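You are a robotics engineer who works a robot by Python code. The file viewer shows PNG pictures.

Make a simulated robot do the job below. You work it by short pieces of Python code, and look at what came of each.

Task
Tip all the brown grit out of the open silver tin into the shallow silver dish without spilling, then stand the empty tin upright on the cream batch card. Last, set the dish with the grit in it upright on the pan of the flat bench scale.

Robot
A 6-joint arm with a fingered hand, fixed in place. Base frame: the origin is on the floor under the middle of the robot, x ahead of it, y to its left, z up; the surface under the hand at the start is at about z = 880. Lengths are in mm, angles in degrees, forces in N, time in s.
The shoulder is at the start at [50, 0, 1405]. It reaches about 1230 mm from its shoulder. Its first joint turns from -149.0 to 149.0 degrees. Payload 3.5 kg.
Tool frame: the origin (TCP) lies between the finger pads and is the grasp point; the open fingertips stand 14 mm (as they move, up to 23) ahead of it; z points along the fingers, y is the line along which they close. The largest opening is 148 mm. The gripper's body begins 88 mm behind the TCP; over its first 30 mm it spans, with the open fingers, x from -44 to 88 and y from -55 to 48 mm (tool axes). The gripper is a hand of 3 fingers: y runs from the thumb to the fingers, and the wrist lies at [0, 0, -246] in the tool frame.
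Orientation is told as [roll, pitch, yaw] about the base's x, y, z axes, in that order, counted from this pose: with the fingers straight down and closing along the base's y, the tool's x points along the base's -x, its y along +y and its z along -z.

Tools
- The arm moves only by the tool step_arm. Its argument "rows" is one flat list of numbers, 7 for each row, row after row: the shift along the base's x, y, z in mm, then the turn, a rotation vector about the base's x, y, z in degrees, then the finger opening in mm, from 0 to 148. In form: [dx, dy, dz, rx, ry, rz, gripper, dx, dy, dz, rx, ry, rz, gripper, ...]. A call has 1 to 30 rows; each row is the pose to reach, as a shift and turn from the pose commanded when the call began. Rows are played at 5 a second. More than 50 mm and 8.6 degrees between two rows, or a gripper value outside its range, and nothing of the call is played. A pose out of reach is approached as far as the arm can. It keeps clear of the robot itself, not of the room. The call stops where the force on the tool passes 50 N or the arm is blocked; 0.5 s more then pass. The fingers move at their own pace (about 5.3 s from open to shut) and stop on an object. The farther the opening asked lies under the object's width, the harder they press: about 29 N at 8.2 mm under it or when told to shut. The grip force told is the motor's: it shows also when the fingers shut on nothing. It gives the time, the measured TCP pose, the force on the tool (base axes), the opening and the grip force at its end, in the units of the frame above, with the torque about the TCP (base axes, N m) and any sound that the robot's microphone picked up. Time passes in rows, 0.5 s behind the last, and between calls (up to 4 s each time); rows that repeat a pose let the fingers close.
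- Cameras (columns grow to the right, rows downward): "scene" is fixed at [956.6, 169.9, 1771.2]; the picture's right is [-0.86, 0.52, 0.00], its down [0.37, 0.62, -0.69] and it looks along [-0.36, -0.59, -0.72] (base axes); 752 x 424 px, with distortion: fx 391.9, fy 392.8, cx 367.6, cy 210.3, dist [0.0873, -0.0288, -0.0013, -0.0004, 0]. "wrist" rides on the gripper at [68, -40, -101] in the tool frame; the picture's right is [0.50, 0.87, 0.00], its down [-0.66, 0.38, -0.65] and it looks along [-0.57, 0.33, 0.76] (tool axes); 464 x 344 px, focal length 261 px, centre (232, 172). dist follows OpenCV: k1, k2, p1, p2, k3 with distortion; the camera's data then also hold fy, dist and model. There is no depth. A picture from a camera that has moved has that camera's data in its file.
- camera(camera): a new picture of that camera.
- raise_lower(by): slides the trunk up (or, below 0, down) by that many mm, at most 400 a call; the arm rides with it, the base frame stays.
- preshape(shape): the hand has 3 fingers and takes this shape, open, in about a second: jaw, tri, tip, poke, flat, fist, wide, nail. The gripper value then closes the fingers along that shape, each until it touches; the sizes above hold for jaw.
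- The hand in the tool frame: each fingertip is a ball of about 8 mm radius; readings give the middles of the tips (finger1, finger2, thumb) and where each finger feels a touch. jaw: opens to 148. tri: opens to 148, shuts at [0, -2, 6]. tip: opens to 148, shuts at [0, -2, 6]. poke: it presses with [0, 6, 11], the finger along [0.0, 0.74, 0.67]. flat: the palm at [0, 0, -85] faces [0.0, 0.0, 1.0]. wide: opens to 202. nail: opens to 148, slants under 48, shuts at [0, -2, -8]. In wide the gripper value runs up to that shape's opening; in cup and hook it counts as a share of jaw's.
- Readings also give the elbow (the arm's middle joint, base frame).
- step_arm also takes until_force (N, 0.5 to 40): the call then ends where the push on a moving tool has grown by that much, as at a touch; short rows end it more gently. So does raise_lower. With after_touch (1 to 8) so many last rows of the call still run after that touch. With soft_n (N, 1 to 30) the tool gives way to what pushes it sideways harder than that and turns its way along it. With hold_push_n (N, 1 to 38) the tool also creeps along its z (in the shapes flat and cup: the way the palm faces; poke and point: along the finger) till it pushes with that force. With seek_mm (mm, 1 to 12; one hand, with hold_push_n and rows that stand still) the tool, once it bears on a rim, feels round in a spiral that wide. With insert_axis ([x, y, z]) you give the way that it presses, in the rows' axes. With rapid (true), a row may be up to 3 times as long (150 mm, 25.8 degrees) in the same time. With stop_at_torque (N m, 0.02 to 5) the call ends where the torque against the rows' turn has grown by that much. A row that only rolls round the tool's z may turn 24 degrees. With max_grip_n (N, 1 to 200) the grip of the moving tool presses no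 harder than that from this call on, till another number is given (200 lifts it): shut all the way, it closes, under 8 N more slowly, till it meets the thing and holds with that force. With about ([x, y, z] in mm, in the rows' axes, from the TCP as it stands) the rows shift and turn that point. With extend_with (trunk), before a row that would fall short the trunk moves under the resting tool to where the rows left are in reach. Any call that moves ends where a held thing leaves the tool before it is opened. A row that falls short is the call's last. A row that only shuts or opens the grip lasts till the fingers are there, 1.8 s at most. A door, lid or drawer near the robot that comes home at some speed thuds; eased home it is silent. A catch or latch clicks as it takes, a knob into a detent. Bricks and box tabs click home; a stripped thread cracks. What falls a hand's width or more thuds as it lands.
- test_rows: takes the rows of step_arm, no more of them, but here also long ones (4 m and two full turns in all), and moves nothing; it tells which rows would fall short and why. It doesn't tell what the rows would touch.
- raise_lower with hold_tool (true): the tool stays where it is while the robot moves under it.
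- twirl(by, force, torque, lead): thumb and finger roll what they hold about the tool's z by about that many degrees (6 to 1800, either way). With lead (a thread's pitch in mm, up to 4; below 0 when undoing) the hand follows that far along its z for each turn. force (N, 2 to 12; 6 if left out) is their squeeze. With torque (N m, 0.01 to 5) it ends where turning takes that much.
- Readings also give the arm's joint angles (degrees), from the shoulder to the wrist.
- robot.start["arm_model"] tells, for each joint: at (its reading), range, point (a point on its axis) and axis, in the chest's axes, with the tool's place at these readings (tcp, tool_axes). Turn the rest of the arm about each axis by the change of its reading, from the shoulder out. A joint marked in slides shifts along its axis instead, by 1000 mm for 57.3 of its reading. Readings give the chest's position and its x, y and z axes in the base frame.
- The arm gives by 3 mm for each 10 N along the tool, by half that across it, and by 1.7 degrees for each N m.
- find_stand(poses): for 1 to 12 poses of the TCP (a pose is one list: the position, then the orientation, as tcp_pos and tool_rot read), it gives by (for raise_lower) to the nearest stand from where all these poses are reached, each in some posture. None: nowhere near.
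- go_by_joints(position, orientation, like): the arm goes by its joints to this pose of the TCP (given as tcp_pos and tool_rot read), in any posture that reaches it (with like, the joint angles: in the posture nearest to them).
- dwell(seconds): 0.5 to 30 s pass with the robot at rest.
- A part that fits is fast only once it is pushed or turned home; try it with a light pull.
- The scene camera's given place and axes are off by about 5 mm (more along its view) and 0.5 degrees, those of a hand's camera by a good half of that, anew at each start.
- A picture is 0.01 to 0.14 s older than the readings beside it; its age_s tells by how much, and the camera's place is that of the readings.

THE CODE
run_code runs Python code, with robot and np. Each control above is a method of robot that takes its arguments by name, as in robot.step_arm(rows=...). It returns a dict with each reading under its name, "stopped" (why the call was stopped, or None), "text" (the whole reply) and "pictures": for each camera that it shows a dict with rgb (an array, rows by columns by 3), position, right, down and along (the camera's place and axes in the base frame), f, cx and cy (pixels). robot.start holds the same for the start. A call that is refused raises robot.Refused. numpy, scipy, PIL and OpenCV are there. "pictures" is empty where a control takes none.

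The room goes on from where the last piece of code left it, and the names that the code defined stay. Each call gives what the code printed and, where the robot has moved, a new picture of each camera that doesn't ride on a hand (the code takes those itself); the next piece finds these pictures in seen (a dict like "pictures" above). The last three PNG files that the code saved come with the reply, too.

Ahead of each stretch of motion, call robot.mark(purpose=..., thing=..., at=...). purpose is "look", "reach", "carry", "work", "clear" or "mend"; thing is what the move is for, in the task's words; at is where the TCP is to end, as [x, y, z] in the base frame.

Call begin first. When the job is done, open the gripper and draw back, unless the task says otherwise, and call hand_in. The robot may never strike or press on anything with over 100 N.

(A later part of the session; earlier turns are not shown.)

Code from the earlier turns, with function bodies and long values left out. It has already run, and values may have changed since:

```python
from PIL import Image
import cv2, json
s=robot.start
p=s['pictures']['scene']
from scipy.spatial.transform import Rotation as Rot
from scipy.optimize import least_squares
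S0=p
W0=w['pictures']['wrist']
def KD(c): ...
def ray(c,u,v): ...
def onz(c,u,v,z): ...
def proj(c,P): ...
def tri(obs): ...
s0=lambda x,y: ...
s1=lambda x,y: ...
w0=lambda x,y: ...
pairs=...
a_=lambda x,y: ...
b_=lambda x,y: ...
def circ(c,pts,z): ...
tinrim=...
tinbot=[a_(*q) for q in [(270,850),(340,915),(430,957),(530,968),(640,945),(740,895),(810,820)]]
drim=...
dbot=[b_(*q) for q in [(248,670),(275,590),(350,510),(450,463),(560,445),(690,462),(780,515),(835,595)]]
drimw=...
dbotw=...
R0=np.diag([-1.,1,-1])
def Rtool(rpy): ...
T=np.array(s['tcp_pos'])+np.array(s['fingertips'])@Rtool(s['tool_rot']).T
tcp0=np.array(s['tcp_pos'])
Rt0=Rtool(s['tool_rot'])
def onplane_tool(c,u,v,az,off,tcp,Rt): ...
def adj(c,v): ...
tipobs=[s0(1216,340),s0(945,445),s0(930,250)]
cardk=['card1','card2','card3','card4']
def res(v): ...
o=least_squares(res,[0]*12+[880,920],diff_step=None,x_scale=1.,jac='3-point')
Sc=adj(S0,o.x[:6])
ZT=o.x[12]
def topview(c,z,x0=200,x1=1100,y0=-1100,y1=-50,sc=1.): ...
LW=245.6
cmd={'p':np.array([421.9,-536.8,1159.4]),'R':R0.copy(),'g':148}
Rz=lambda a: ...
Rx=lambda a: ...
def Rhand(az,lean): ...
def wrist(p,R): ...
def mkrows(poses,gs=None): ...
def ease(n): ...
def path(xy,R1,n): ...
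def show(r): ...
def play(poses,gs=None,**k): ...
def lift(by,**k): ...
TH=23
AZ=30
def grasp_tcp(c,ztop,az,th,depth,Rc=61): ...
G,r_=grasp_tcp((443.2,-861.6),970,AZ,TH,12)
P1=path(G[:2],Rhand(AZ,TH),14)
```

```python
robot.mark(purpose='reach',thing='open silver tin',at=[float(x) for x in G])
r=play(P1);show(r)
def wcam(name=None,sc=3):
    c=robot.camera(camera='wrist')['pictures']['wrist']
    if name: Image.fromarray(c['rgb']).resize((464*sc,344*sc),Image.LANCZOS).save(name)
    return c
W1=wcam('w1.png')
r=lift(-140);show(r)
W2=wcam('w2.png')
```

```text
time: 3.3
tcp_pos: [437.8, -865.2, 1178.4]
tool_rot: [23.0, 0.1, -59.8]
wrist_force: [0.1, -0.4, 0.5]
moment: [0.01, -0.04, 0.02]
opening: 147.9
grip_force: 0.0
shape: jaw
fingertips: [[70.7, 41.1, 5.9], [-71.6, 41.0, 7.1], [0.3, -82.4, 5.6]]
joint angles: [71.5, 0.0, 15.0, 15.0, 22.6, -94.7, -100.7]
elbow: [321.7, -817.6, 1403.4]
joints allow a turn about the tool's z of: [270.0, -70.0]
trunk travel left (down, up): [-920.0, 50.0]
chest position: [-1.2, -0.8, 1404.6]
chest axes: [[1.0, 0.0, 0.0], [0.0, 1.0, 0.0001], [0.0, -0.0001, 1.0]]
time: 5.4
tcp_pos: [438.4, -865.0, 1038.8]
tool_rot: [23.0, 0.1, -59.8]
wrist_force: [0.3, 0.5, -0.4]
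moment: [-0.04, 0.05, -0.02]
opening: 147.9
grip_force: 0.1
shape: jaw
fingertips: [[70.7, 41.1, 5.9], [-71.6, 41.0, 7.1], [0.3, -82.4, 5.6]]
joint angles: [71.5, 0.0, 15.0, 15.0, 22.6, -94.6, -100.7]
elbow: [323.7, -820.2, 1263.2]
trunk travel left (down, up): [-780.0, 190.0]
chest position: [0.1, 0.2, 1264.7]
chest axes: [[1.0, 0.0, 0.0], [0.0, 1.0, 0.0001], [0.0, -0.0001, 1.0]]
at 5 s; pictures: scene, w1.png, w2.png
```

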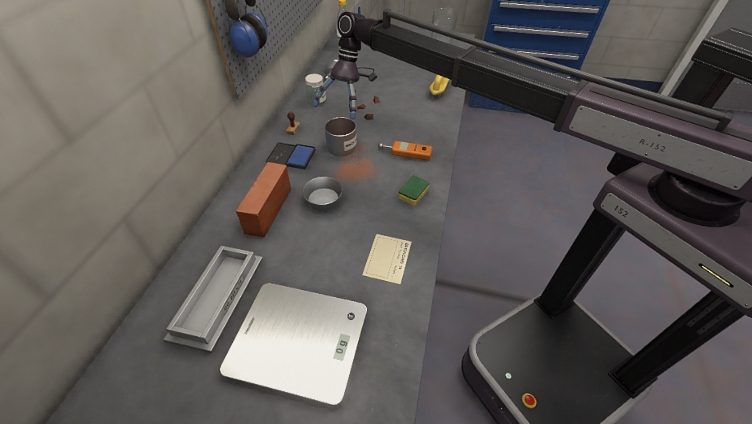

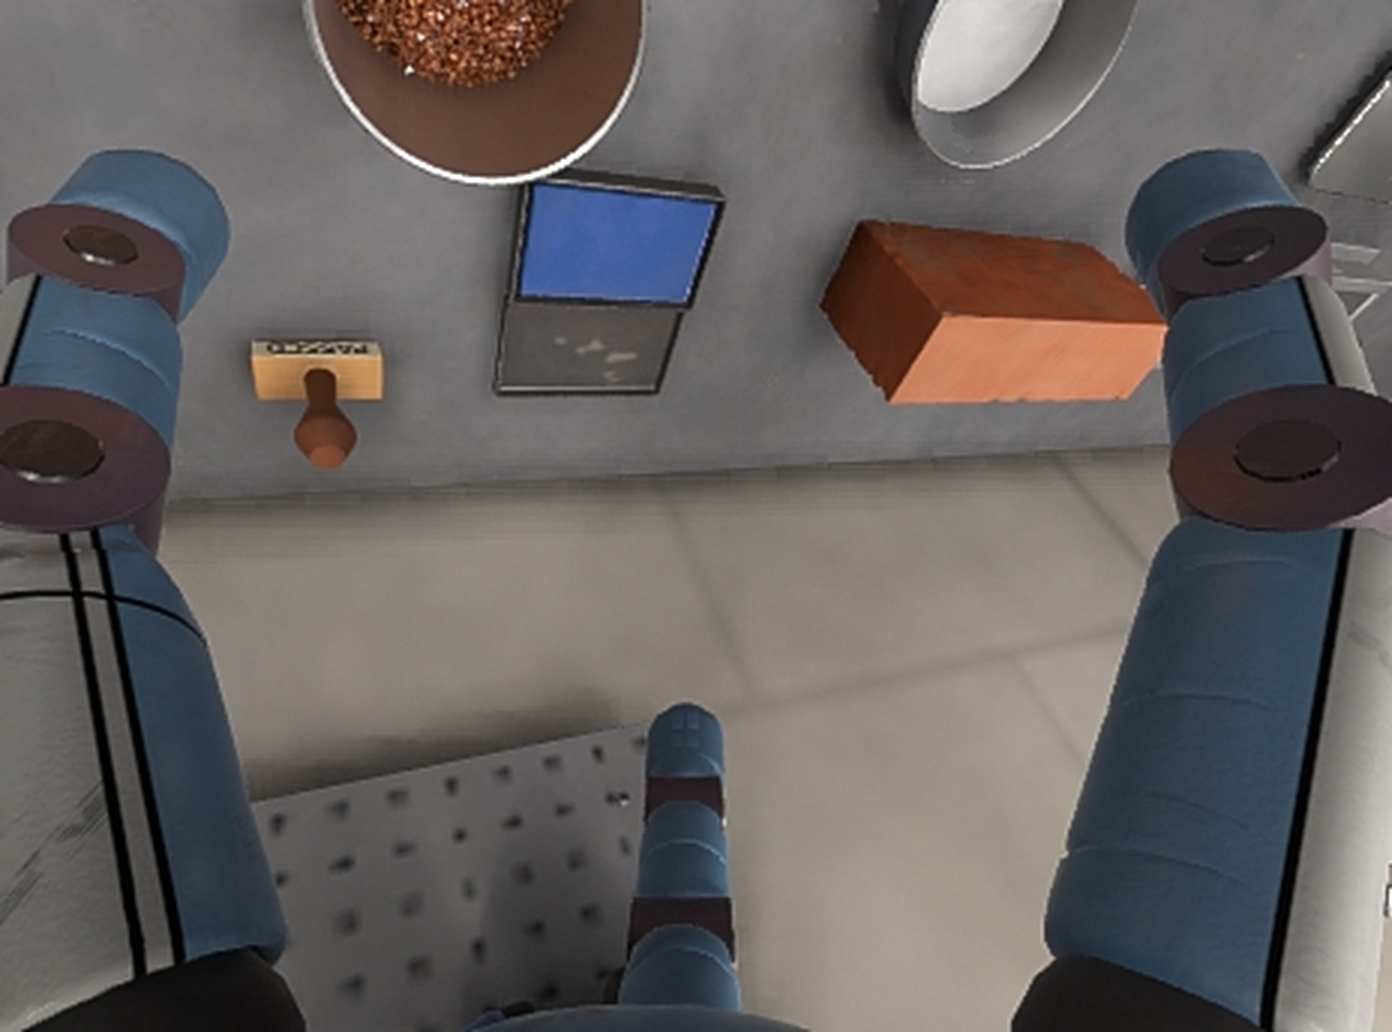

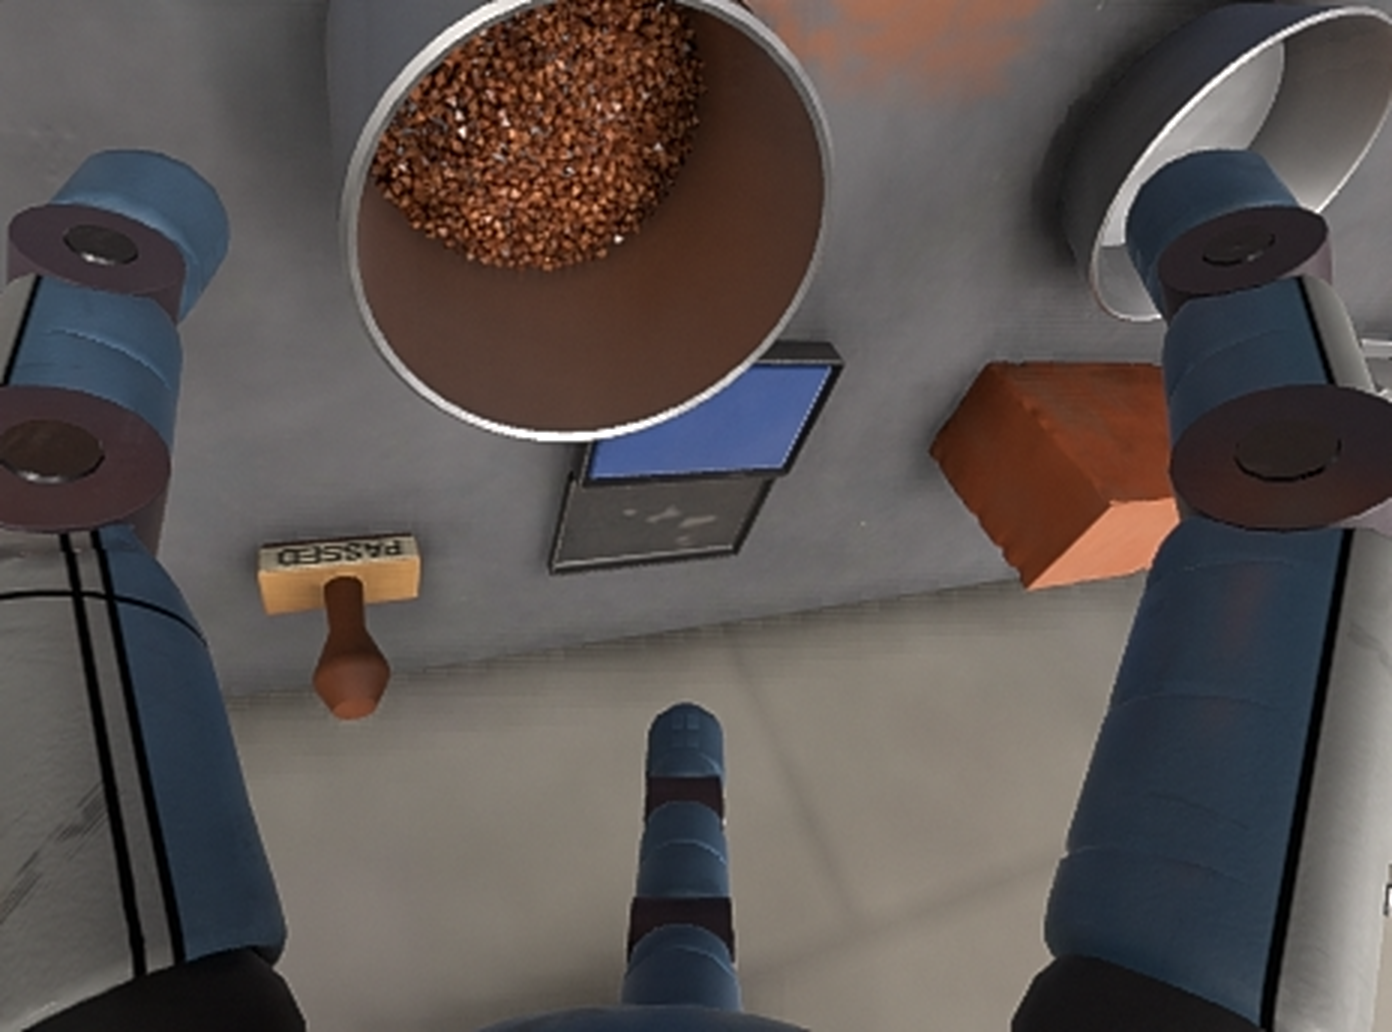

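```python
t2=[w0(*q) for q in [(500,12),(440,46),(390,102),(358,170),(349,230),(362,295),(400,360),(460,411),(520,432),(580,436),(650,422),(720,386),(780,324),(815,255),(828,180),(815,110),(780,50),(730,10)]]
t1=[w0(*q) for q in [(309,10),(322,65),(350,115),(400,158),(450,177),(495,181),(550,168),(595,137),(628,85),(644,20)]]
g2=[w0(*q) for q in [(376,185),(410,222),(455,252),(500,266),(550,269),(600,257),(640,222),(675,165),(698,110),(700,60),(690,20)]]
g1=[w0(*q) for q in [(342,10),(370,45),(410,72),(460,86),(505,80),(540,50),(568,10)]]
d1=[w0(*q) for q in [(937,5),(920,50),(913,100),(922,142),(950,164),(985,167),(1030,150),(1080,105),(1115,55),(1135,5)]]
d2=[w0(*q) for q in [(1370,11),(1320,18),(1270,42),(1220,80),(1170,132),(1125,192),(1100,245),(1093,285),(1110,313),(1145,319),(1335,218),(1375,155)]]
def res2(v):
    r=list(v[:3]/3)+list(v[3:6]/.3)+list(v[6:9]/5)+list(v[9:12]/.5)
    Sc=adj(S0,v[6:12]);A,B,C=[wadj(c,v) for c in (W0,W1,W2)]
    def cr(c,pts,q,sg): return list((np.linalg.norm(np.array([onz(c,*a,q[2]) for a in pts])[:,:2]-q[:2],axis=1)-q[3])/sg)
    r+=cr(B,t1,v[13:17],.7)+cr(C,t2,v[13:17],.5)+cr(Sc,tinrim,v[13:17],2)
    r+=cr(A,drimw,v[17:21],.8)+cr(B,d1,v[17:21],.8)+cr(C,d2,v[17:21],.8)+cr(Sc,drim,v[17:21],2)
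    r+=list(((proj(Sc,T)-tipobs)/.8).ravel())+[(v[12]-880)/5]
    for k in cardk:
        a,b=pairs[k];r+=list((onz(Sc,*s1(*a),v[12])-onz(A,*w0(*b),v[12]))[:2]/1.5)
    return r
def wadj(c,v):
    M=np.array([c['right'],c['down'],c['along']]).T
    return adj(c,np.r_[M@v[:3],M@v[3:6]])
o2=least_squares(res2,[0]*12+[880,443,-861,970,53,620,-656,920,60],jac='3-point');V=o2.x
print(V.round(2).tolist(),o2.cost)
Sc=adj(S0,V[6:12])
for z in (960,965,970,975): print(z,circ(W1,t1,z),circ(W2,t2,z))
for z in (885,890,895,900,905): print(z,circ(wadj(W1,V),g1,z),circ(wadj(W2,V),g2,z))
# outer wall radius from the silhouette
for q in [(326,30),(330,110),(337,190)]:
    o_,d_=ray(wadj(W2,V),*w0(*q));n=np.array([-d_[1],d_[0]]);n/=np.linalg.norm(n);print('wall r',abs(n@(V[13:15]-o_[:2])))
print('brick top corner',tri([(wadj(W1,V),*w0(942,314)),(wadj(W2,V),*w0(1112,502)),(Sc,*s0(340,570))]))
print('brick foot',tri([(wadj(W1,V),*w0(862,221)),(wadj(W2,V),*w0(988,364)),(Sc,*s0(367,715))]))
```

```text
[1.31, -7.53, 1.86, 0.56, -0.61, 0.31, -16.69, -23.46, -10.18, 0.78, -0.73, -0.25, 878.26, 438.53, -860.27, 967.51, 51.37, 610.01, -662.99, 920.04, 59.91] 158.44269536267214
960 (array([ 448.8, -867.4,   54.8]), np.float64(1.0)) (array([ 452.7, -866.4,   56.8]), np.float64(1.2))
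965 (array([ 447. , -867.1,   53.9]), np.float64(1.0)) (array([ 449.1, -865.7,   55. ]), np.float64(1.2))
970 (array([ 445.1, -866.7,   53. ]), np.float64(1.0)) (array([ 445.5, -865.1,   53.2]), np.float64(1.1))
975 (array([ 443.2, -866.3,   52.1]), np.float64(1.0)) (array([ 441.9, -864.4,   51.4]), np.float64(1.1))
885 (array([ 442.2, -861.3,   48. ]), np.float64(1.0)) (array([ 443.7, -861.6,   49. ]), np.float64(2.5))
890 (array([ 440.7, -861. ,   47.4]), np.float64(1.0)) (array([ 441.3, -861.2,   47.9]), np.float64(2.4))
895 (array([ 439.3, -860.7,   46.7]), np.float64(1.0)) (array([ 439. , -860.7,   46.8]), np.float64(2.4))
900 (array([ 437.8, -860.5,   46.1]), np.float64(1.0)) (array([ 436.6, -860.3,   45.8]), np.float64(2.3))
905 (array([ 436.4, -860.2,   45.4]), np.float64(1.0)) (array([ 434.3, -859.8,   44.7]), np.float64(2.2))
wall r 48.805880865045445
wall r 50.77742286961782
wall r 51.67478377128202
brick top corner (array([ 676.1, -757.6,  976.2]), [1.0, 2.5, 3.2])
brick foot (array([ 679.3, -756.1,  879.3]), [1.2, 1.3, 1.4])
at 5 s; pictures: none, as the robot has not moved
```

```python
for z in (910,915,920,925): print(z,circ(W0,drimw,z),circ(W1,d1,z),circ(W2,d2,z))
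print(np.round(o2.fun,1).tolist())
W2b=wcam('w2.png')
print(W2b['position'],W2['position'],W2b['along']-W2['along'],np.abs(W2b['rgb'].astype(int)-W2['rgb']).mean())
def ring(c,r,n=(0,0,1),N=90):
    n=np.array(n,float);n/=np.linalg.norm(n);e=np.cross(n,[0.3,1,0.1]);e/=np.linalg.norm(e);f=np.cross(n,e);t=np.linspace(0,2*np.pi,N)
    return np.array(c)+r*(np.outer(np.cos(t),e)+np.outer(np.sin(t),f))
def over(c,rings,name,sc=3,crop=None):
    im=np.array(Image.fromarray(c['rgb']).resize((c['rgb'].shape[1]*sc,c['rgb'].shape[0]*sc),Image.LANCZOS))
    for P in rings:
        P=P[(P-c['position'])@c['along']>5]
        if len(P)==0: continue
        for q in (proj(c,P)+.5)*sc-.5:
            if np.all(np.abs(q)<1e4): cv2.circle(im,(int(round(q[0])),int(round(q[1]))),2,(0,255,0),-1)
    im=Image.fromarray(im)
    if crop: im=im.crop([x*sc for x in crop])
    im.save(name)
RS=[ring((445.3,-865.5,970),53.1),ring((445.3,-865.5,880),51),ring((620,-656,920.7),60.8)]
over(W2b,RS,'w2.png');over(W1,RS,'w1.png')
```

```text
910 (array([ 631.4, -659.8,   62.7]), np.float64(1.1)) (array([ 629.7, -657.9,   62.6]), np.float64(0.8)) (array([ 641. , -646.9,   68.2]), np.float64(6.0))
915 (array([ 627.4, -658.7,   61.8]), np.float64(1.1)) (array([ 625.5, -660.6,   61.7]), np.float64(0.8)) (array([ 633.7, -651.6,   66.6]), np.float64(5.8))
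920 (array([ 623.4, -657.5,   60.9]), np.float64(1.1)) (array([ 621.3, -663.3,   60.8]), np.float64(0.8)) (array([ 626.4, -656.4,   64.9]), np.float64(5.7))
925 (array([ 619.4, -656.3,   60. ]), np.float64(1.0)) (array([ 617.1, -666.1,   59.9]), np.float64(0.8)) (array([ 619.2, -661.2,   63.3]), np.float64(5.6))
[0.4, -2.5, 0.6, 1.9, -2.0, 1.0, -3.3, -4.7, -2.0, 1.6, -1.5, -0.5, 0.8, 2.3, 3.6, 3.0, 1.4, 0.5, -0.0, 0.0, -0.5, 0.5, -1.1, -0.1, -0.3, -0.5, -0.7, -2.1, -3.1, -1.6, -1.0, -0.4, 0.0, 0.4, -1.0, -1.2, -0.2, 0.3, 0.9, 0.8, 1.5, 1.0, 1.4, 0.7, -0.1, 0.3, -0.4, 0.2, 0.2, 0.2, 0.4, 0.9, 1.1, 1.2, 1.2, 1.1, -0.3, -0.7, -1.5, -0.9, 0.7, 1.2, 0.7, -1.7, -1.6, -0.3, 0.6, -1.3, 0.6, -0.0, 0.1, 1.1, -0.3, -0.8, -1.0, -3.1, -2.7, -2.5, -1.4, -0.2, 0.9, 0.9, 0.1, 1.1, 1.6, 2.4, 0.3, -2.7, 10.4, 1.6, -1.9, -0.8, -0.9, -0.1, 0.1, 0.3, 1.3, 1.0, 1.3, 0.4, -0.1, 0.0, -0.1, -0.7, -0.9, -1.4, 0.5, 0.2, -0.3, 1.5, -0.7, 0.3, -0.3, 0.4, 0.3, -0.1, -0.2, 0.1, 0.9, -0.2, -1.1]
[ 338.2 -845.8 1118.2] [ 338.2 -845.8 1118.2] [0. 0. 0.] 3.8797342789361133
at 5 s; pictures: w2.png, w1.png
```

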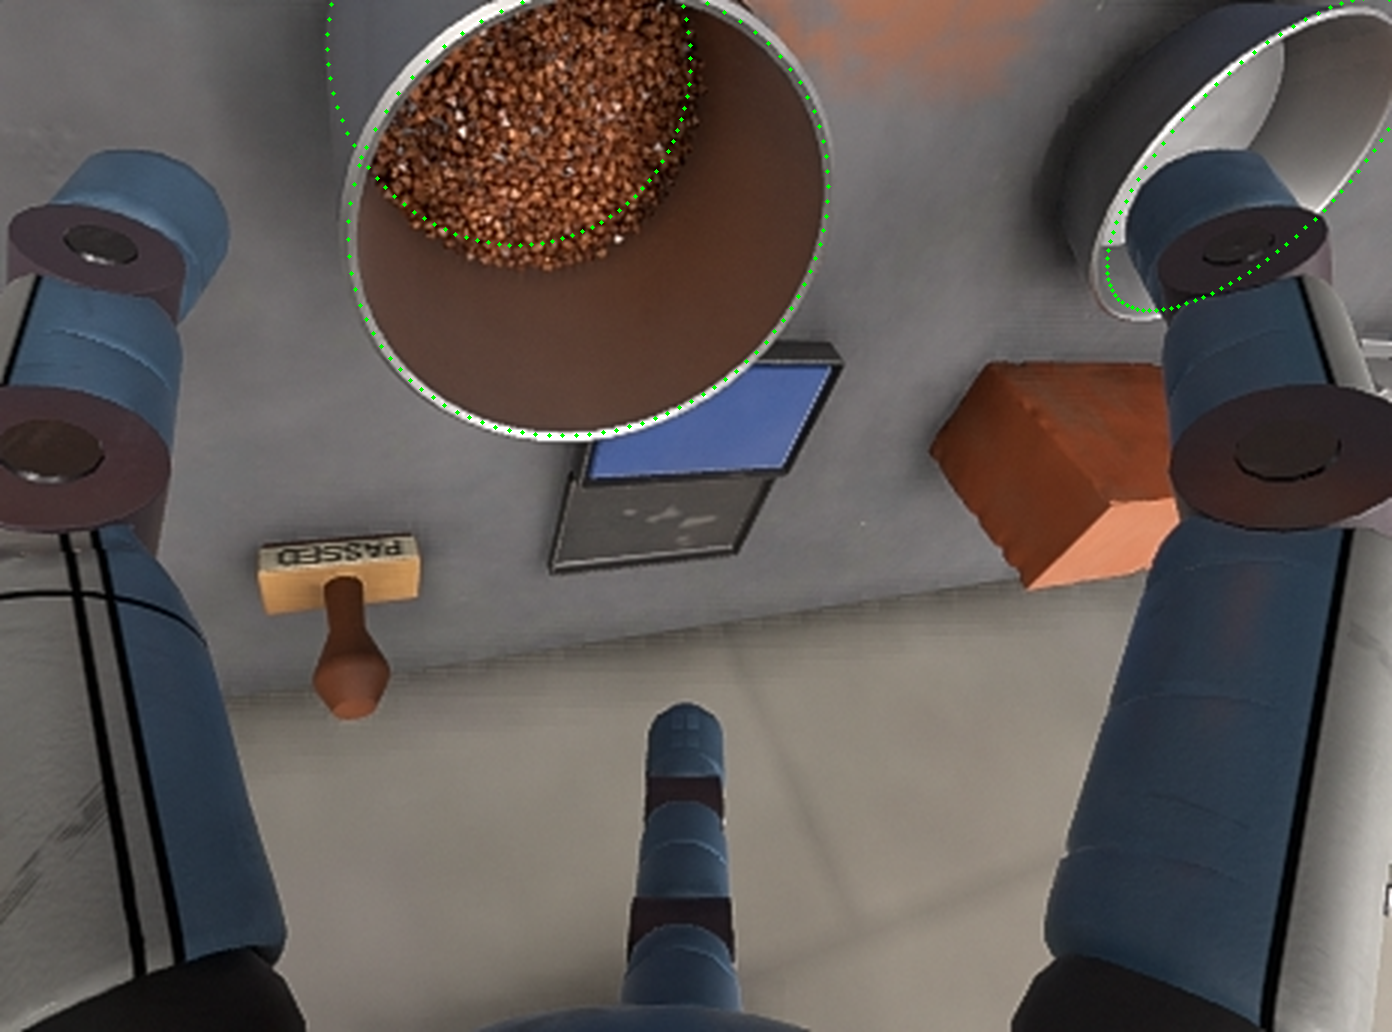

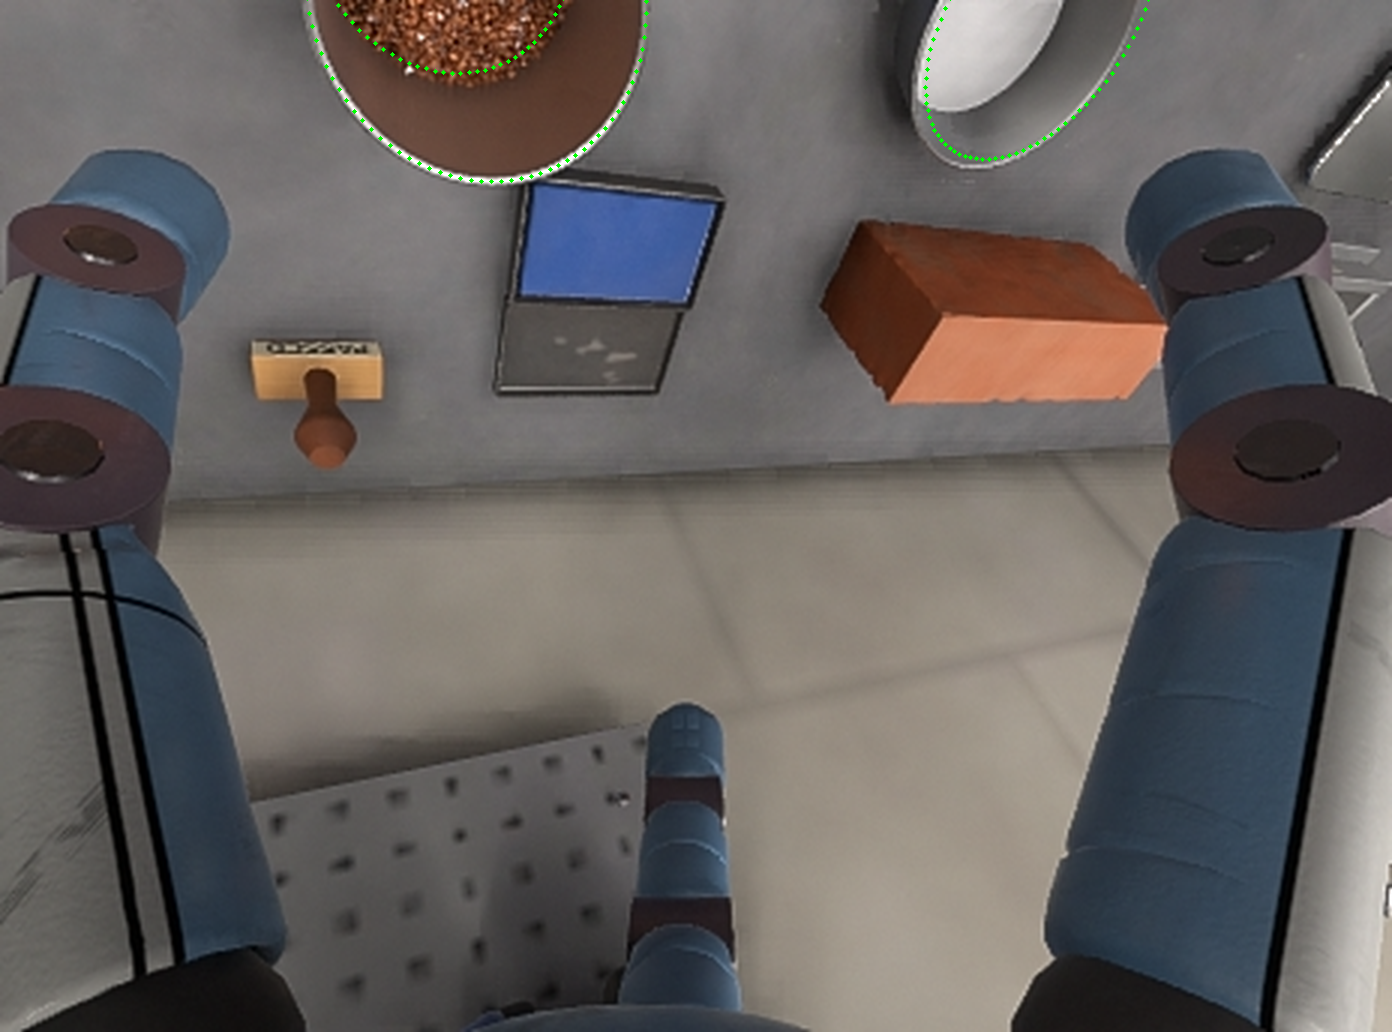

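```python
d2=d2[:10]
o2=least_squares(res2,[0]*12+[880,443,-861,970,53,620,-656,920,60],jac='3-point',loss='soft_l1');V=o2.x
print(V.round(2).tolist(),o2.cost)
Sc=adj(S0,V[6:12])
for z in (885,890,895): print(z,circ(wadj(W1,V),g1,z),circ(wadj(W2,V),g2,z), np.linalg.norm(np.array([onz(wadj(W2,V),*q,z) for q in g2])[:,:2]-V[13:15],axis=1).mean())
for q in [(326,30),(330,110),(337,190)]:
    o_,d_=ray(wadj(W2,V),*w0(*q));n=np.array([-d_[1],d_[0]]);n/=np.linalg.norm(n);print('wall r',abs(n@(V[13:15]-o_[:2])))
print((proj(wadj(W0,V),T)+.5)*3)
print(grasp_tcp(V[13:15],V[15],AZ,TH,12,60),cmd['p'])
```

```text
[-2.95, -4.01, -0.83, 0.23, 0.11, 0.41, -5.9, -6.97, -3.25, 0.58, -0.55, -0.09, 878.54, 440.68, -864.06, 967.44, 52.8, 617.13, -661.17, 918.56, 60.55] 28.035340113856705
885 (array([ 445.4, -864.1,   48.6]), np.float64(1.0)) (array([ 446.1, -865.2,   49.8]), np.float64(2.5)) 52.82519880555303
890 (array([ 443.8, -863.9,   47.9]), np.float64(1.0)) (array([ 443.7, -864.8,   48.8]), np.float64(2.4)) 50.374755378092885
895 (array([ 442.3, -863.6,   47.3]), np.float64(1.0)) (array([ 441.3, -864.3,   47.7]), np.float64(2.4)) 47.9912987149527
wall r 49.15161773186053
wall r 51.743692312960874
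wall r 53.09441774699642
[[1225.5  257.6]
 [ 706.8  754.7]
 [ 193.4  258.8]]
(array([ 434.4, -867.7,  954.3]), np.float64(62.37208949923676)) [ 436.9 -865.3 1038.9]
at 5 s; pictures: none, as the robot has not moved
```

```python
G=np.array([435.5,-868,955.0])
robot.mark(purpose='reach',thing='open silver tin',at=[float(x) for x in G])
r=lift(G[2]-cmd['p'][2]);show(r)
W3=wcam('w1.png')
P=[(G.copy(),cmd['R'].copy())]*3
r=play(P,[125,100,60],max_grip_n=18);show(r)
W4=wcam('w2.png')
```

```text
time: 6.8
tcp_pos: [438.1, -864.2, 954.9]
tool_rot: [23.0, 0.1, -59.8]
wrist_force: [-0.4, 0.3, 0.1]
moment: [0.03, -0.03, 0.01]
opening: 147.9
grip_force: 0.1
shape: jaw
fingertips: [[70.7, 41.1, 5.9], [-71.6, 41.0, 7.1], [0.3, -82.4, 5.6]]
joint angles: [71.5, 0.0, 15.0, 15.0, 22.6, -94.6, -100.7]
elbow: [324.8, -814.7, 1181.5]
trunk travel left (down, up): [-696.0, 274.0]
chest position: [-0.6, 1.3, 1180.7]
chest axes: [[1.0, 0.0, 0.0], [0.0, 1.0, 0.0001], [0.0, -0.0001, 1.0]]
time: 8.7
tcp_pos: [436.5, -866.8, 954.7]
tool_rot: [22.8, 0.1, -59.8]
wrist_force: [1.3, 0.7, 2.8]
mean force: [0.87, 0.27, 2.87]
moment: [-0.08, 0.14, 0.04]
opening: 105.5
grip_force: 17.6
shape: jaw
fingertips: [[54.5, 29.0, 6.2], [-53.6, 29.2, 6.2], [0.1, -59.9, 7.3]]
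touch: [[50.3, 26.8, 5.0], [-47.8, 26.6, 4.7], [1.4, -55.6, 8.0]]
joint angles: [71.6, 0.0, 15.0, 15.0, 22.3, -94.6, -100.8]
elbow: [320.3, -822.5, 1182.7]
joints allow a turn about the tool's z of: [270.0, -70.0]
trunk travel left (down, up): [-696.0, 274.0]
chest position: [-0.7, 1.5, 1180.7]
chest axes: [[1.0, 0.0001, 0.0001], [-0.0001, 1.0, -0.0001], [-0.0001, 0.0001, 1.0]]
at 9 s; pictures: scene, w1.png, w2.png
```

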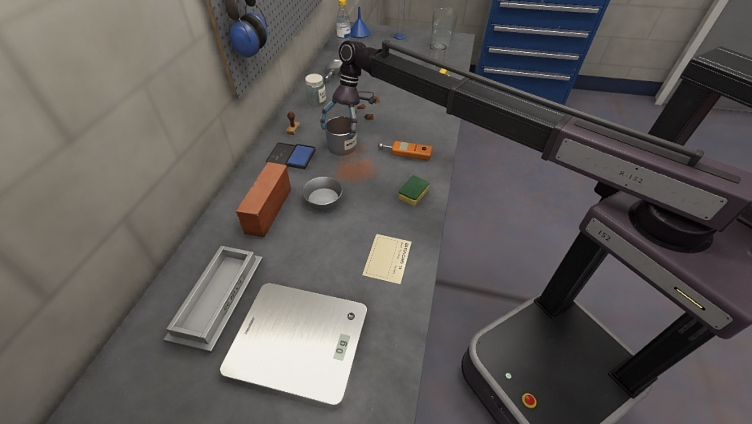

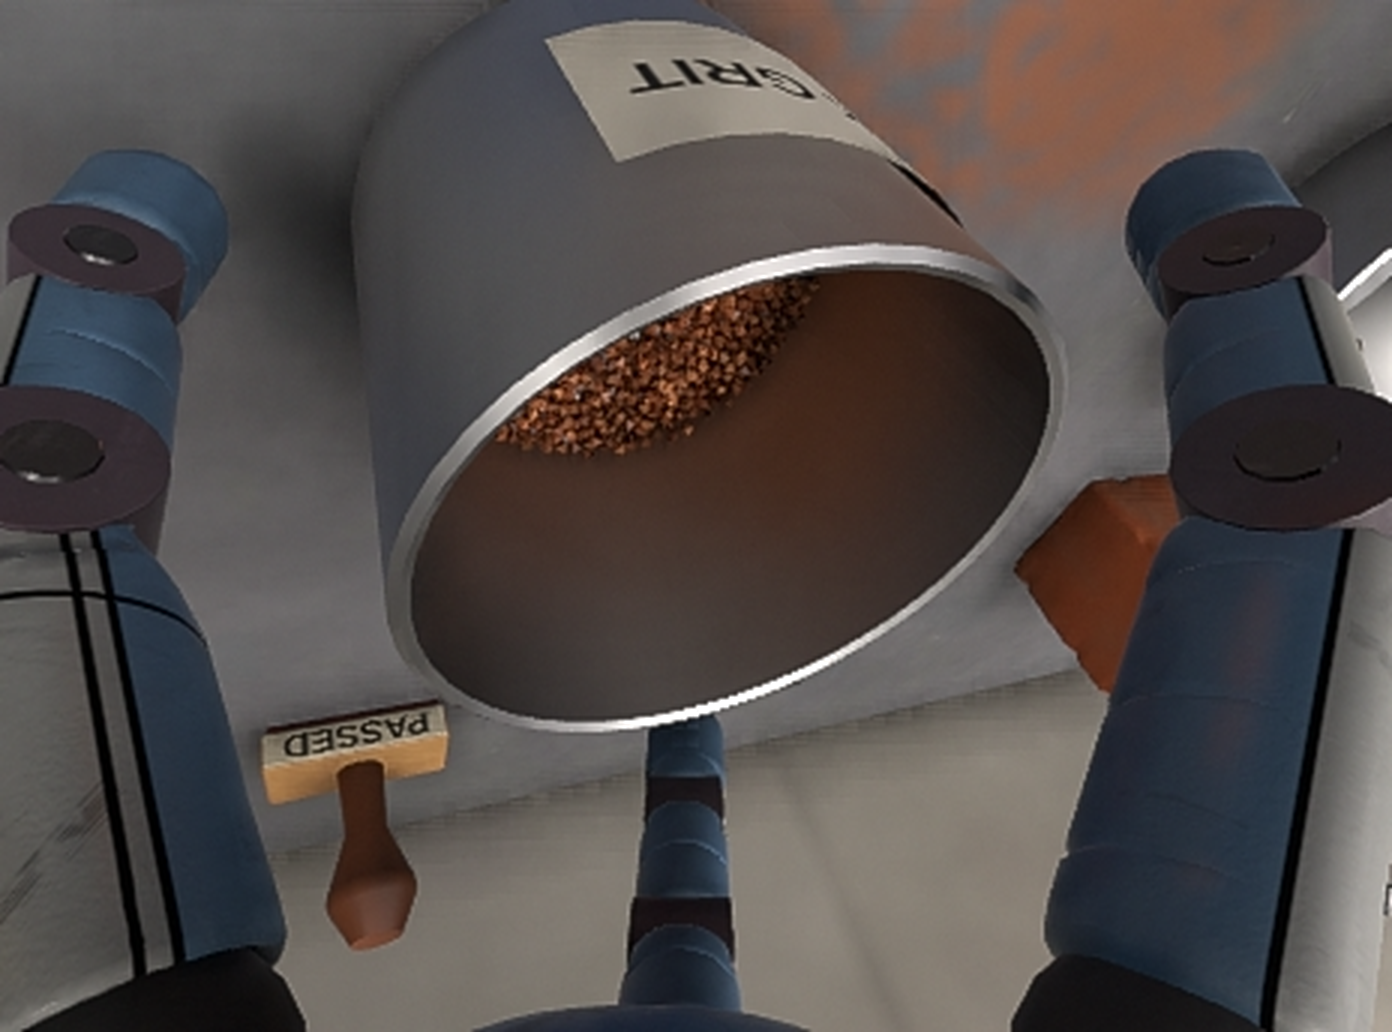

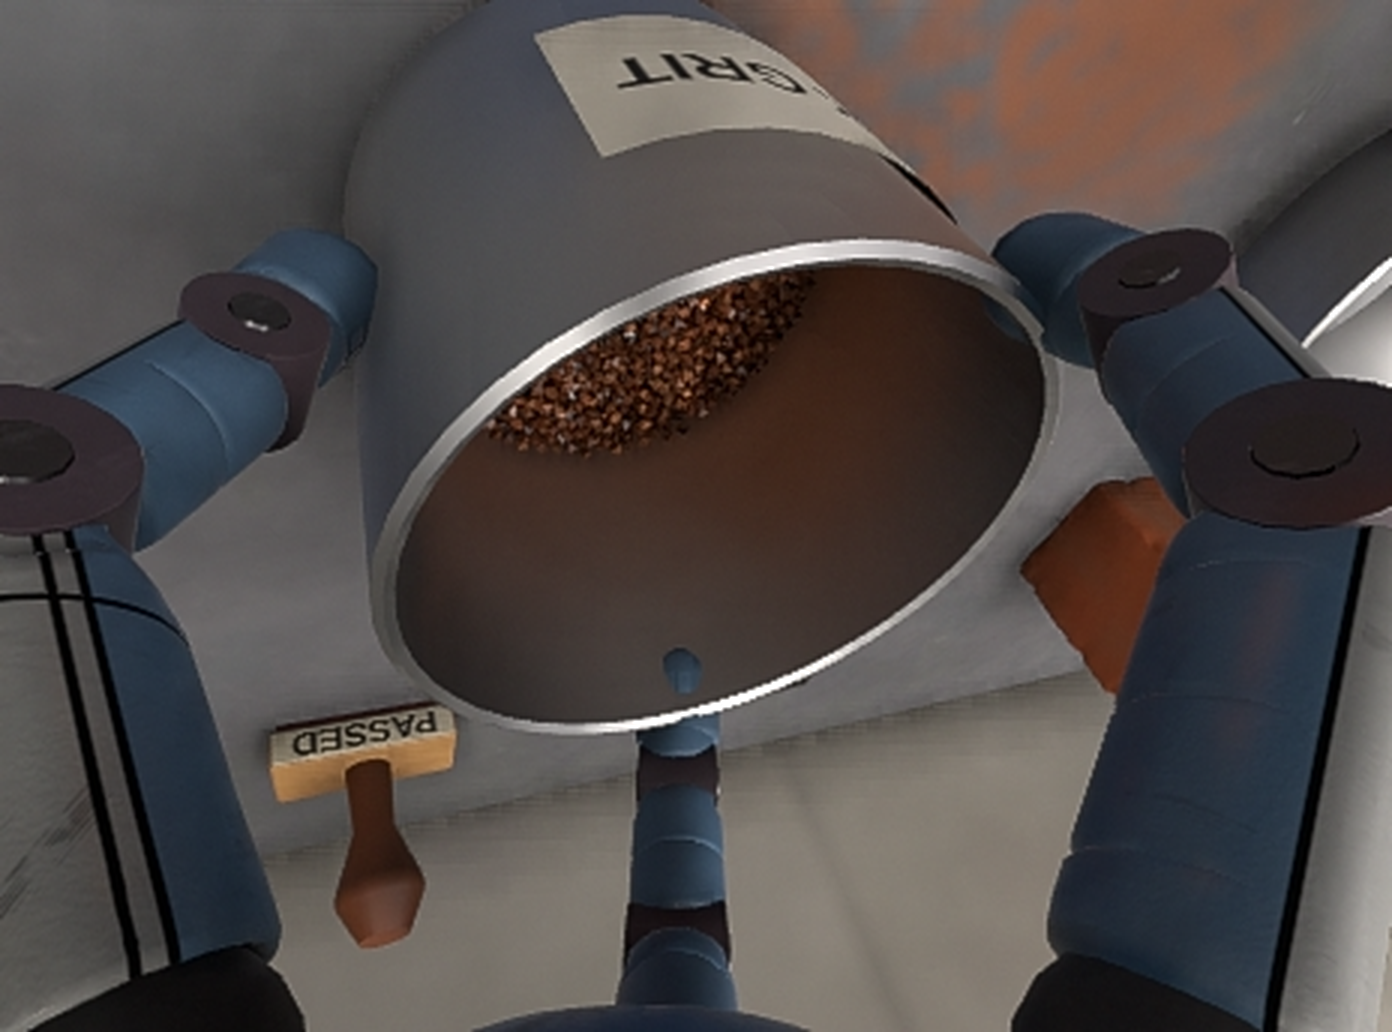

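```python
rg=r
Rg=Rtool(rg['tool_rot']);pg=np.array(rg['tcp_pos'])
Tc=pg+np.array(rg['fingertips'])@Rg.T;print(Tc)
cc=least_squares(lambda v:np.linalg.norm(Tc[:,:2]-v[:2],axis=1)-v[2],[443,-865,55]).x;print(cc)
t4=[w0(*q) for q in [(385,590),(402,520),(450,443),(520,375),(600,322),(700,277),(800,255),(880,250),(960,265),(1020,300),(1052,390),(1030,475),(980,550),(900,622),(800,682),(700,715),(600,728),(500,718),(430,685),(395,640)]]
for z in (965,968,971): print(z,circ(W4,t4,z),circ(wadj(W4,V),t4,z))
robot.mark(purpose='carry',thing='open silver tin',at=[610.,-680.,1060.])
r=lift(60);show(r)
W5=wcam('w1.png')
```

```text
[[ 434.3 -805.   960.3]
 [ 488.8 -898.4  960.2]
 [ 391.1 -893.   924.8]]
[ 441.8 -863.3   58.7]
965 (array([ 449.1, -868. ,   58.3]), np.float64(3.2)) (array([ 439. , -866.3,   54.9]), np.float64(2.9))
968 (array([ 444.1, -867. ,   55.7]), np.float64(3.1)) (array([ 434. , -865.4,   52.4]), np.float64(2.7))
971 (array([ 439.1, -866. ,   53.2]), np.float64(3.0)) (array([ 429.1, -864.4,   49.8]), np.float64(2.6))
time: 10.1
tcp_pos: [438.2, -868.8, 1014.3]
tool_rot: [23.0, 0.1, -59.9]
wrist_force: [-0.4, -1.2, -3.1]
moment: [-0.04, 0.02, 0.0]
opening: 104.9
grip_force: 17.7
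shape: jaw
fingertips: [[54.5, 29.0, 6.2], [-52.2, 26.9, 6.1], [0.5, -60.0, 7.5]]
touch: [[50.8, 26.9, 5.3], [-47.7, 25.9, 4.5], [1.7, -54.1, 7.4]]
joint angles: [71.7, 0.0, 15.0, 15.0, 22.5, -94.7, -100.8]
elbow: [319.1, -821.2, 1239.4]
trunk travel left (down, up): [-756.0, 214.0]
chest position: [-1.1, -0.1, 1241.0]
chest axes: [[1.0, 0.0, -0.0001], [0.0, 1.0, 0.0003], [0.0001, -0.0003, 1.0]]
at 10 s; pictures: scene, w1.png
```

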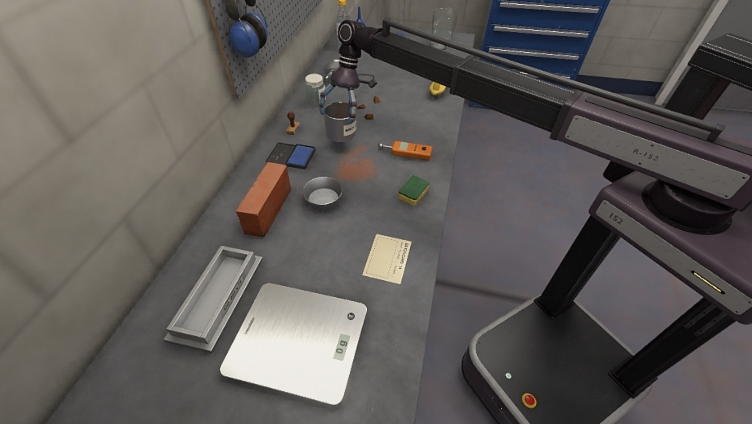

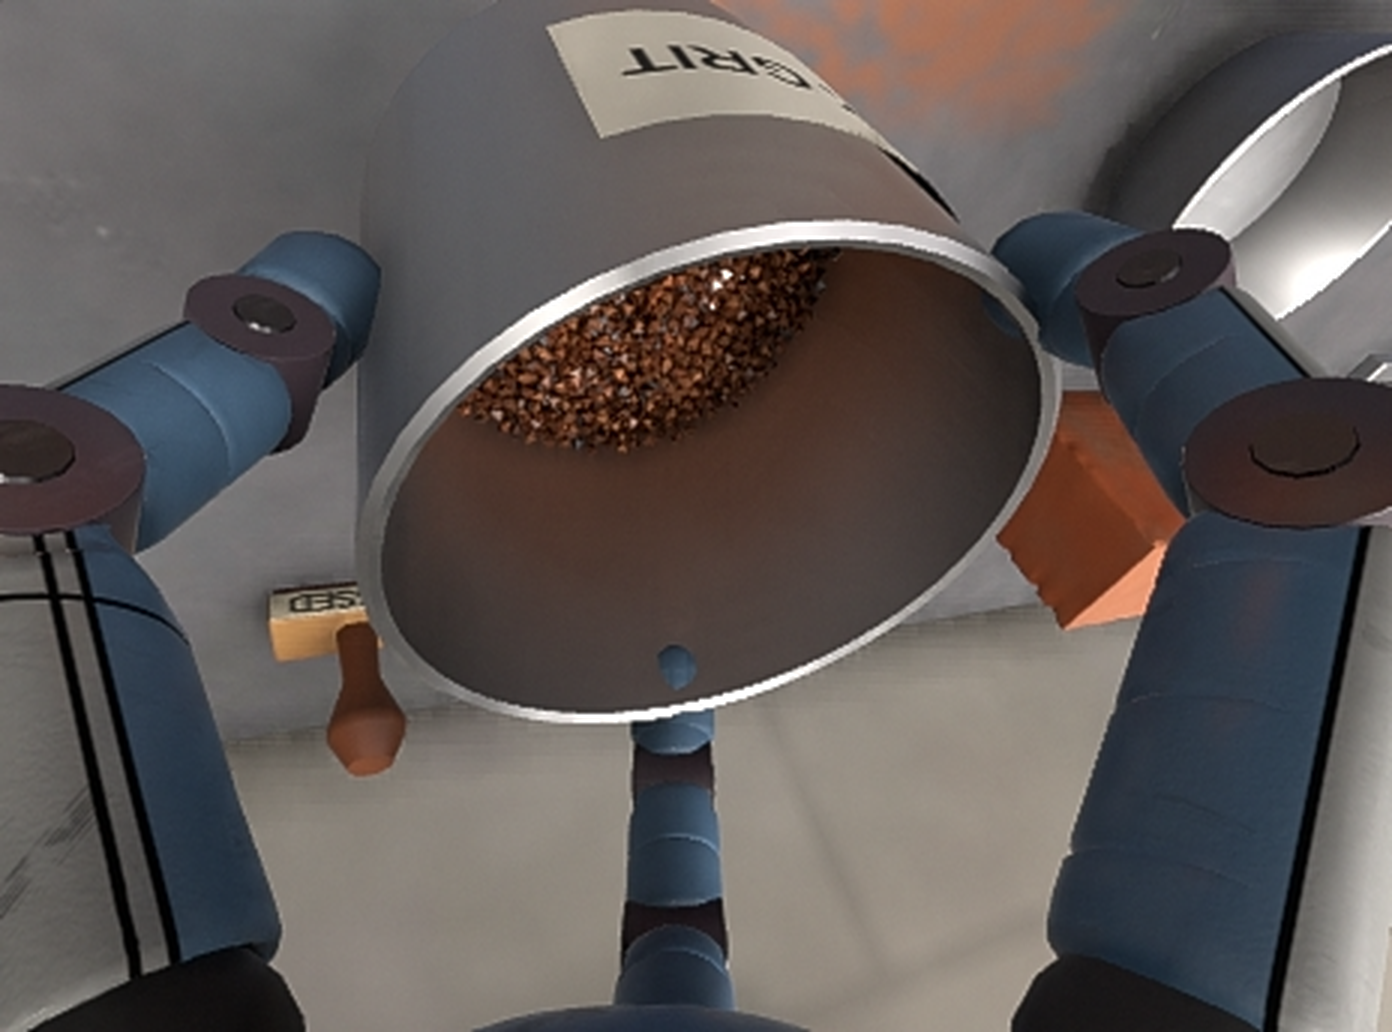

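```python
from scipy.ndimage import map_coordinates, gaussian_filter
def ridge(c,P,span=6,mode='inner',thr=12):
    g=gaussian_filter(c['rgb'].astype(float).min(2),.6);q=proj(c,P);cen=q.mean(0);out=[]
    t=np.roll(q,-1,0)-np.roll(q,1,0)
    for a,b in zip(q,t):
        n=np.array([b[1],-b[0]]);n/=np.linalg.norm(n)+1e-9
        if n@(a-cen)<0:n=-n
        ss=np.arange(-span,span+.01,.2);X=a+np.outer(ss,n)
        if X.min()<1 or X[:,0].max()>g.shape[1]-2 or X[:,1].max()>g.shape[0]-2: continue
        v=map_coordinates(g,[X[:,1],X[:,0]],order=3,prefilter=False)
        d=np.gradient(v)/.2 if mode=='inner' else v-np.median(v)
        i=d.argmax()
        if d[i]>thr and 1<i<len(ss)-2: out.append(X[i])
    return np.array(out)
def rays(c,pts):
    K,D=KD(c);xy=cv2.undistortPoints(np.array(pts,float).reshape(-1,1,2),K,D)[:,0]
    return np.outer(xy[:,0],c['right'])+np.outer(xy[:,1],c['down'])+c['along']
def cres(c,pts,cen,n,rad):
    d=rays(c,pts);o=np.array(c['position']);X=o+d*(((cen-o)@n)/(d@n))[:,None]
    Y=cen+(X-cen)*(rad/np.linalg.norm(X-cen,axis=1))[:,None]
    tg=proj(c,Y+np.cross(n,Y-cen)*.01)-proj(c,Y);tg/=np.linalg.norm(tg,axis=1)[:,None]
    e=np.array(pts)-proj(c,Y);return e[:,0]*tg[:,1]-e[:,1]*tg[:,0]
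UP=np.array([0,0,1.])
def fitc(c,pts,cen,n,rad):
    e=np.cross(n,[.3,1,.1]);e/=np.linalg.norm(e);f=np.cross(n,e)
    nn=lambda v:(n+v[3]*e+v[4]*f)/np.linalg.norm(n+v[3]*e+v[4]*f)
    o=least_squares(lambda v:cres(c,pts,cen+v[:3],nn(v),rad),np.zeros(5),loss='cauchy',f_scale=.6,x_scale=[1,1,1,.02,.02])
    return cen+o.x[:3],nn(o.x),np.median(np.abs(o.fun))
def track(c,cen,n,rad,spans=(9,5,3)):
    for sp in spans:
        pts=ridge(c,ring(cen,rad,n,120)[:-1],sp);cen,n,e=fitc(c,pts,cen,n,rad)
    return cen,n,e,pts
c0=np.array([444,-865,969.])
E={}
for nm,c in (('1',W1),('2',W2),('3',W3)):
    a=track(c,c0,UP,51.5);E[nm]=a[3];print(a[0],a[1].round(3).tolist(),a[2],len(a[3]))
def res3(v):
    r=list(v[:3]/2)+list(v[3:6]/.25)+list(v[6:9]/5)+list(v[9:12]/.5)
    Sc=adj(S0,v[6:12]);A,B,C,D=[wadj(c,v) for c in (W0,W1,W2,W3)]
    for c,k in ((B,'1'),(C,'2'),(D,'3')): r+=list(cres(c,E[k],v[13:16],UP,v[16])/1.2)
    r+=list(cres(Sc,tinrim,v[13:16],UP,v[16]+1.2)/.7)
    for c,q in ((A,drimw),(B,d1),(C,d2),(Sc,drim)): r+=list(cres(c,q,v[17:20],UP,v[20])/.8)
    r+=list(((proj(Sc,T)-tipobs)/1.).ravel())+[(v[12]-880)/4]+list((v[13:15]-cc[:2])/2)
    for k in cardk:
        a,b=pairs[k];r+=list((onz(Sc,*s1(*a),v[12])-onz(A,*w0(*b),v[12]))[:2]/1.5)
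    return r
o3=least_squares(res3,[0]*12+[880,443,-864,969,51.5,620,-659,920,60],loss='soft_l1');V=o3.x
print(V.round(2).tolist(),o3.cost);Sc=adj(S0,V[6:12]);RI=V[16]
tin={'c':Rg.T@(V[13:16]-pg),'n':Rg.T@UP}
def tinpose(c,r,name=None,upd=True):
    c=wadj(c,V);R=Rtool(r['tool_rot']);p_=np.array(r['tcp_pos'])
    cen,n,e,pts=track(c,p_+R@tin['c'],R@tin['n'],RI)
    ct,nt=R.T@(cen-p_),R.T@n
    dn=-(UP-n*n[2]);dn/=np.linalg.norm(dn)
    print('tin in hand',ct,'lean',np.degrees(np.arcsin(nt[:2])),'err',round(e,2),len(pts),'| world',cen,'tilt %.1f az %.1f'%(np.degrees(np.arccos(n[2])),np.degrees(np.arctan2(n[1],n[0]))),'lip',cen+dn*RI)
    if upd: tin['c'],tin['n']=ct,nt
    if name: over(c,[ring(cen,RI,n,50),ring(V[17:20],V[20],N=50)],name)
    return cen,n
tinpose(W4,rg);tinpose(W5,r)
rr=robot.camera(camera='wrist');print(rr['text']);tinpose(rr['pictures']['wrist'],r,'w1.png')
```

```text
[ 444.9 -865.4  970.9] [0.003, 0.007, 1.0] 0.016690801792714156 63
[ 443.6 -864.2  971.8] [-0.006, 0.026, 1.0] 0.1953215197876314 104
[ 443.5 -864.2  970.2] [-0.008, 0.004, 1.0] 0.2011253345109888 119
[-0.26, -2.02, -1.15, 0.35, 0.02, 0.16, -2.57, -1.87, -2.12, 0.57, -0.34, 0.04, 878.07, 442.28, -862.86, 968.2, 52.04, 618.47, -659.52, 918.83, 60.74] 40.305721963429235
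tin in hand [  0.5   7.1 -10.8] lean [ 0.2 22.5] err 0.2 119 | world [ 438.3 -865.2  967.4] tilt 0.3 az -172.0 lip [ 386.8 -872.4  967.1]
tin in hand [  1.7   3.7 -11.9] lean [-0.  19.7] err 0.19 119 | world [ 436.3 -868.  1026.7] tilt 3.3 az -147.9 lip [ 392.3 -895.6 1023.7]
taken
tin in hand [  1.7   3.7 -11.9] lean [-0.  19.7] err 0.2 119 | world [ 436.3 -868.  1026.7] tilt 3.3 az -147.9 lip [ 392.3 -895.6 1023.7]
at 10 s; pictures: w1.png
```

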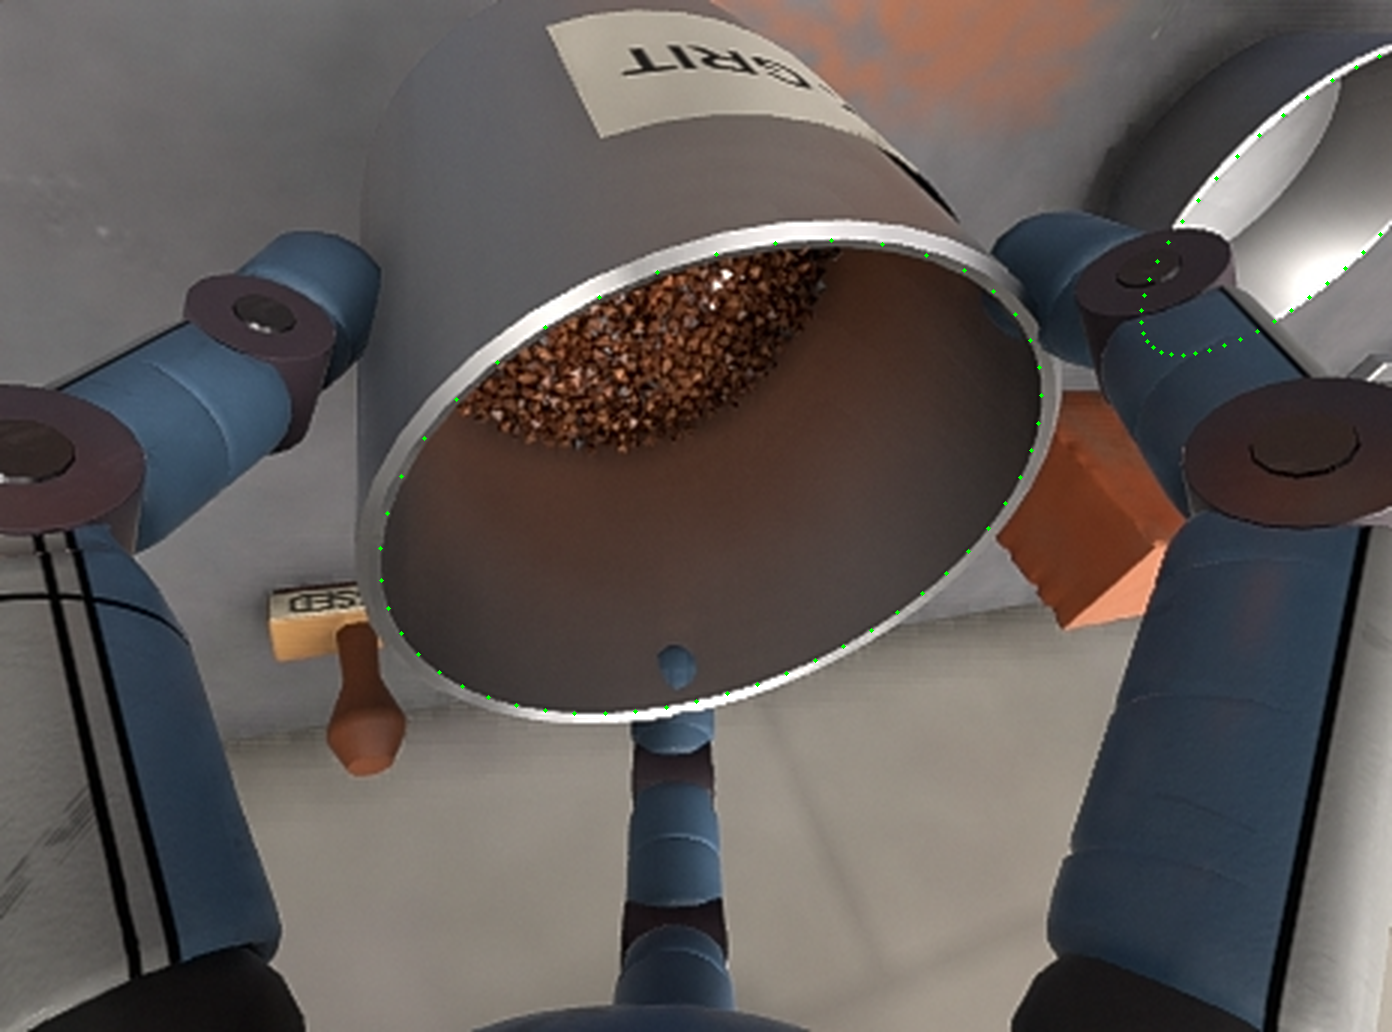

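```python
r=robot.dwell(seconds=0.5);show(r)
tinpose(wcam(),r)
```

```text
time: 10.6
tcp_pos: [438.2, -868.7, 1014.4]
tool_rot: [23.0, 0.1, -59.9]
wrist_force: [-0.4, 0.2, -1.4]
mean force: [-0.05, -0.04, -2.41]
moment: [-0.02, -0.02, 0.0]
opening: 104.9
grip_force: 17.9
shape: jaw
fingertips: [[54.5, 29.0, 6.2], [-52.2, 27.9, 6.2], [0.5, -60.0, 7.5]]
touch: [[50.1, 27.1, 5.1], [-48.3, 25.7, 5.3], [0.1, -54.2, 8.2]]
joint angles: [71.7, 0.0, 15.0, 15.0, 22.5, -94.7, -100.8]
elbow: [319.1, -821.2, 1239.4]
trunk travel left (down, up): [-756.0, 214.0]
chest position: [-1.2, -0.1, 1241.0]
chest axes: [[1.0, 0.0, 0.0], [0.0, 1.0, 0.0003], [0.0, -0.0003, 1.0]]
tin in hand [  1.8   3.9 -11.8] lean [ 0.  19.7] err 0.21 119 | world [ 436.4 -867.7 1026.8] tilt 3.3 az -148.5 lip [ 392.1 -894.8 1023.8]
at 11 s; pictures: scene
```

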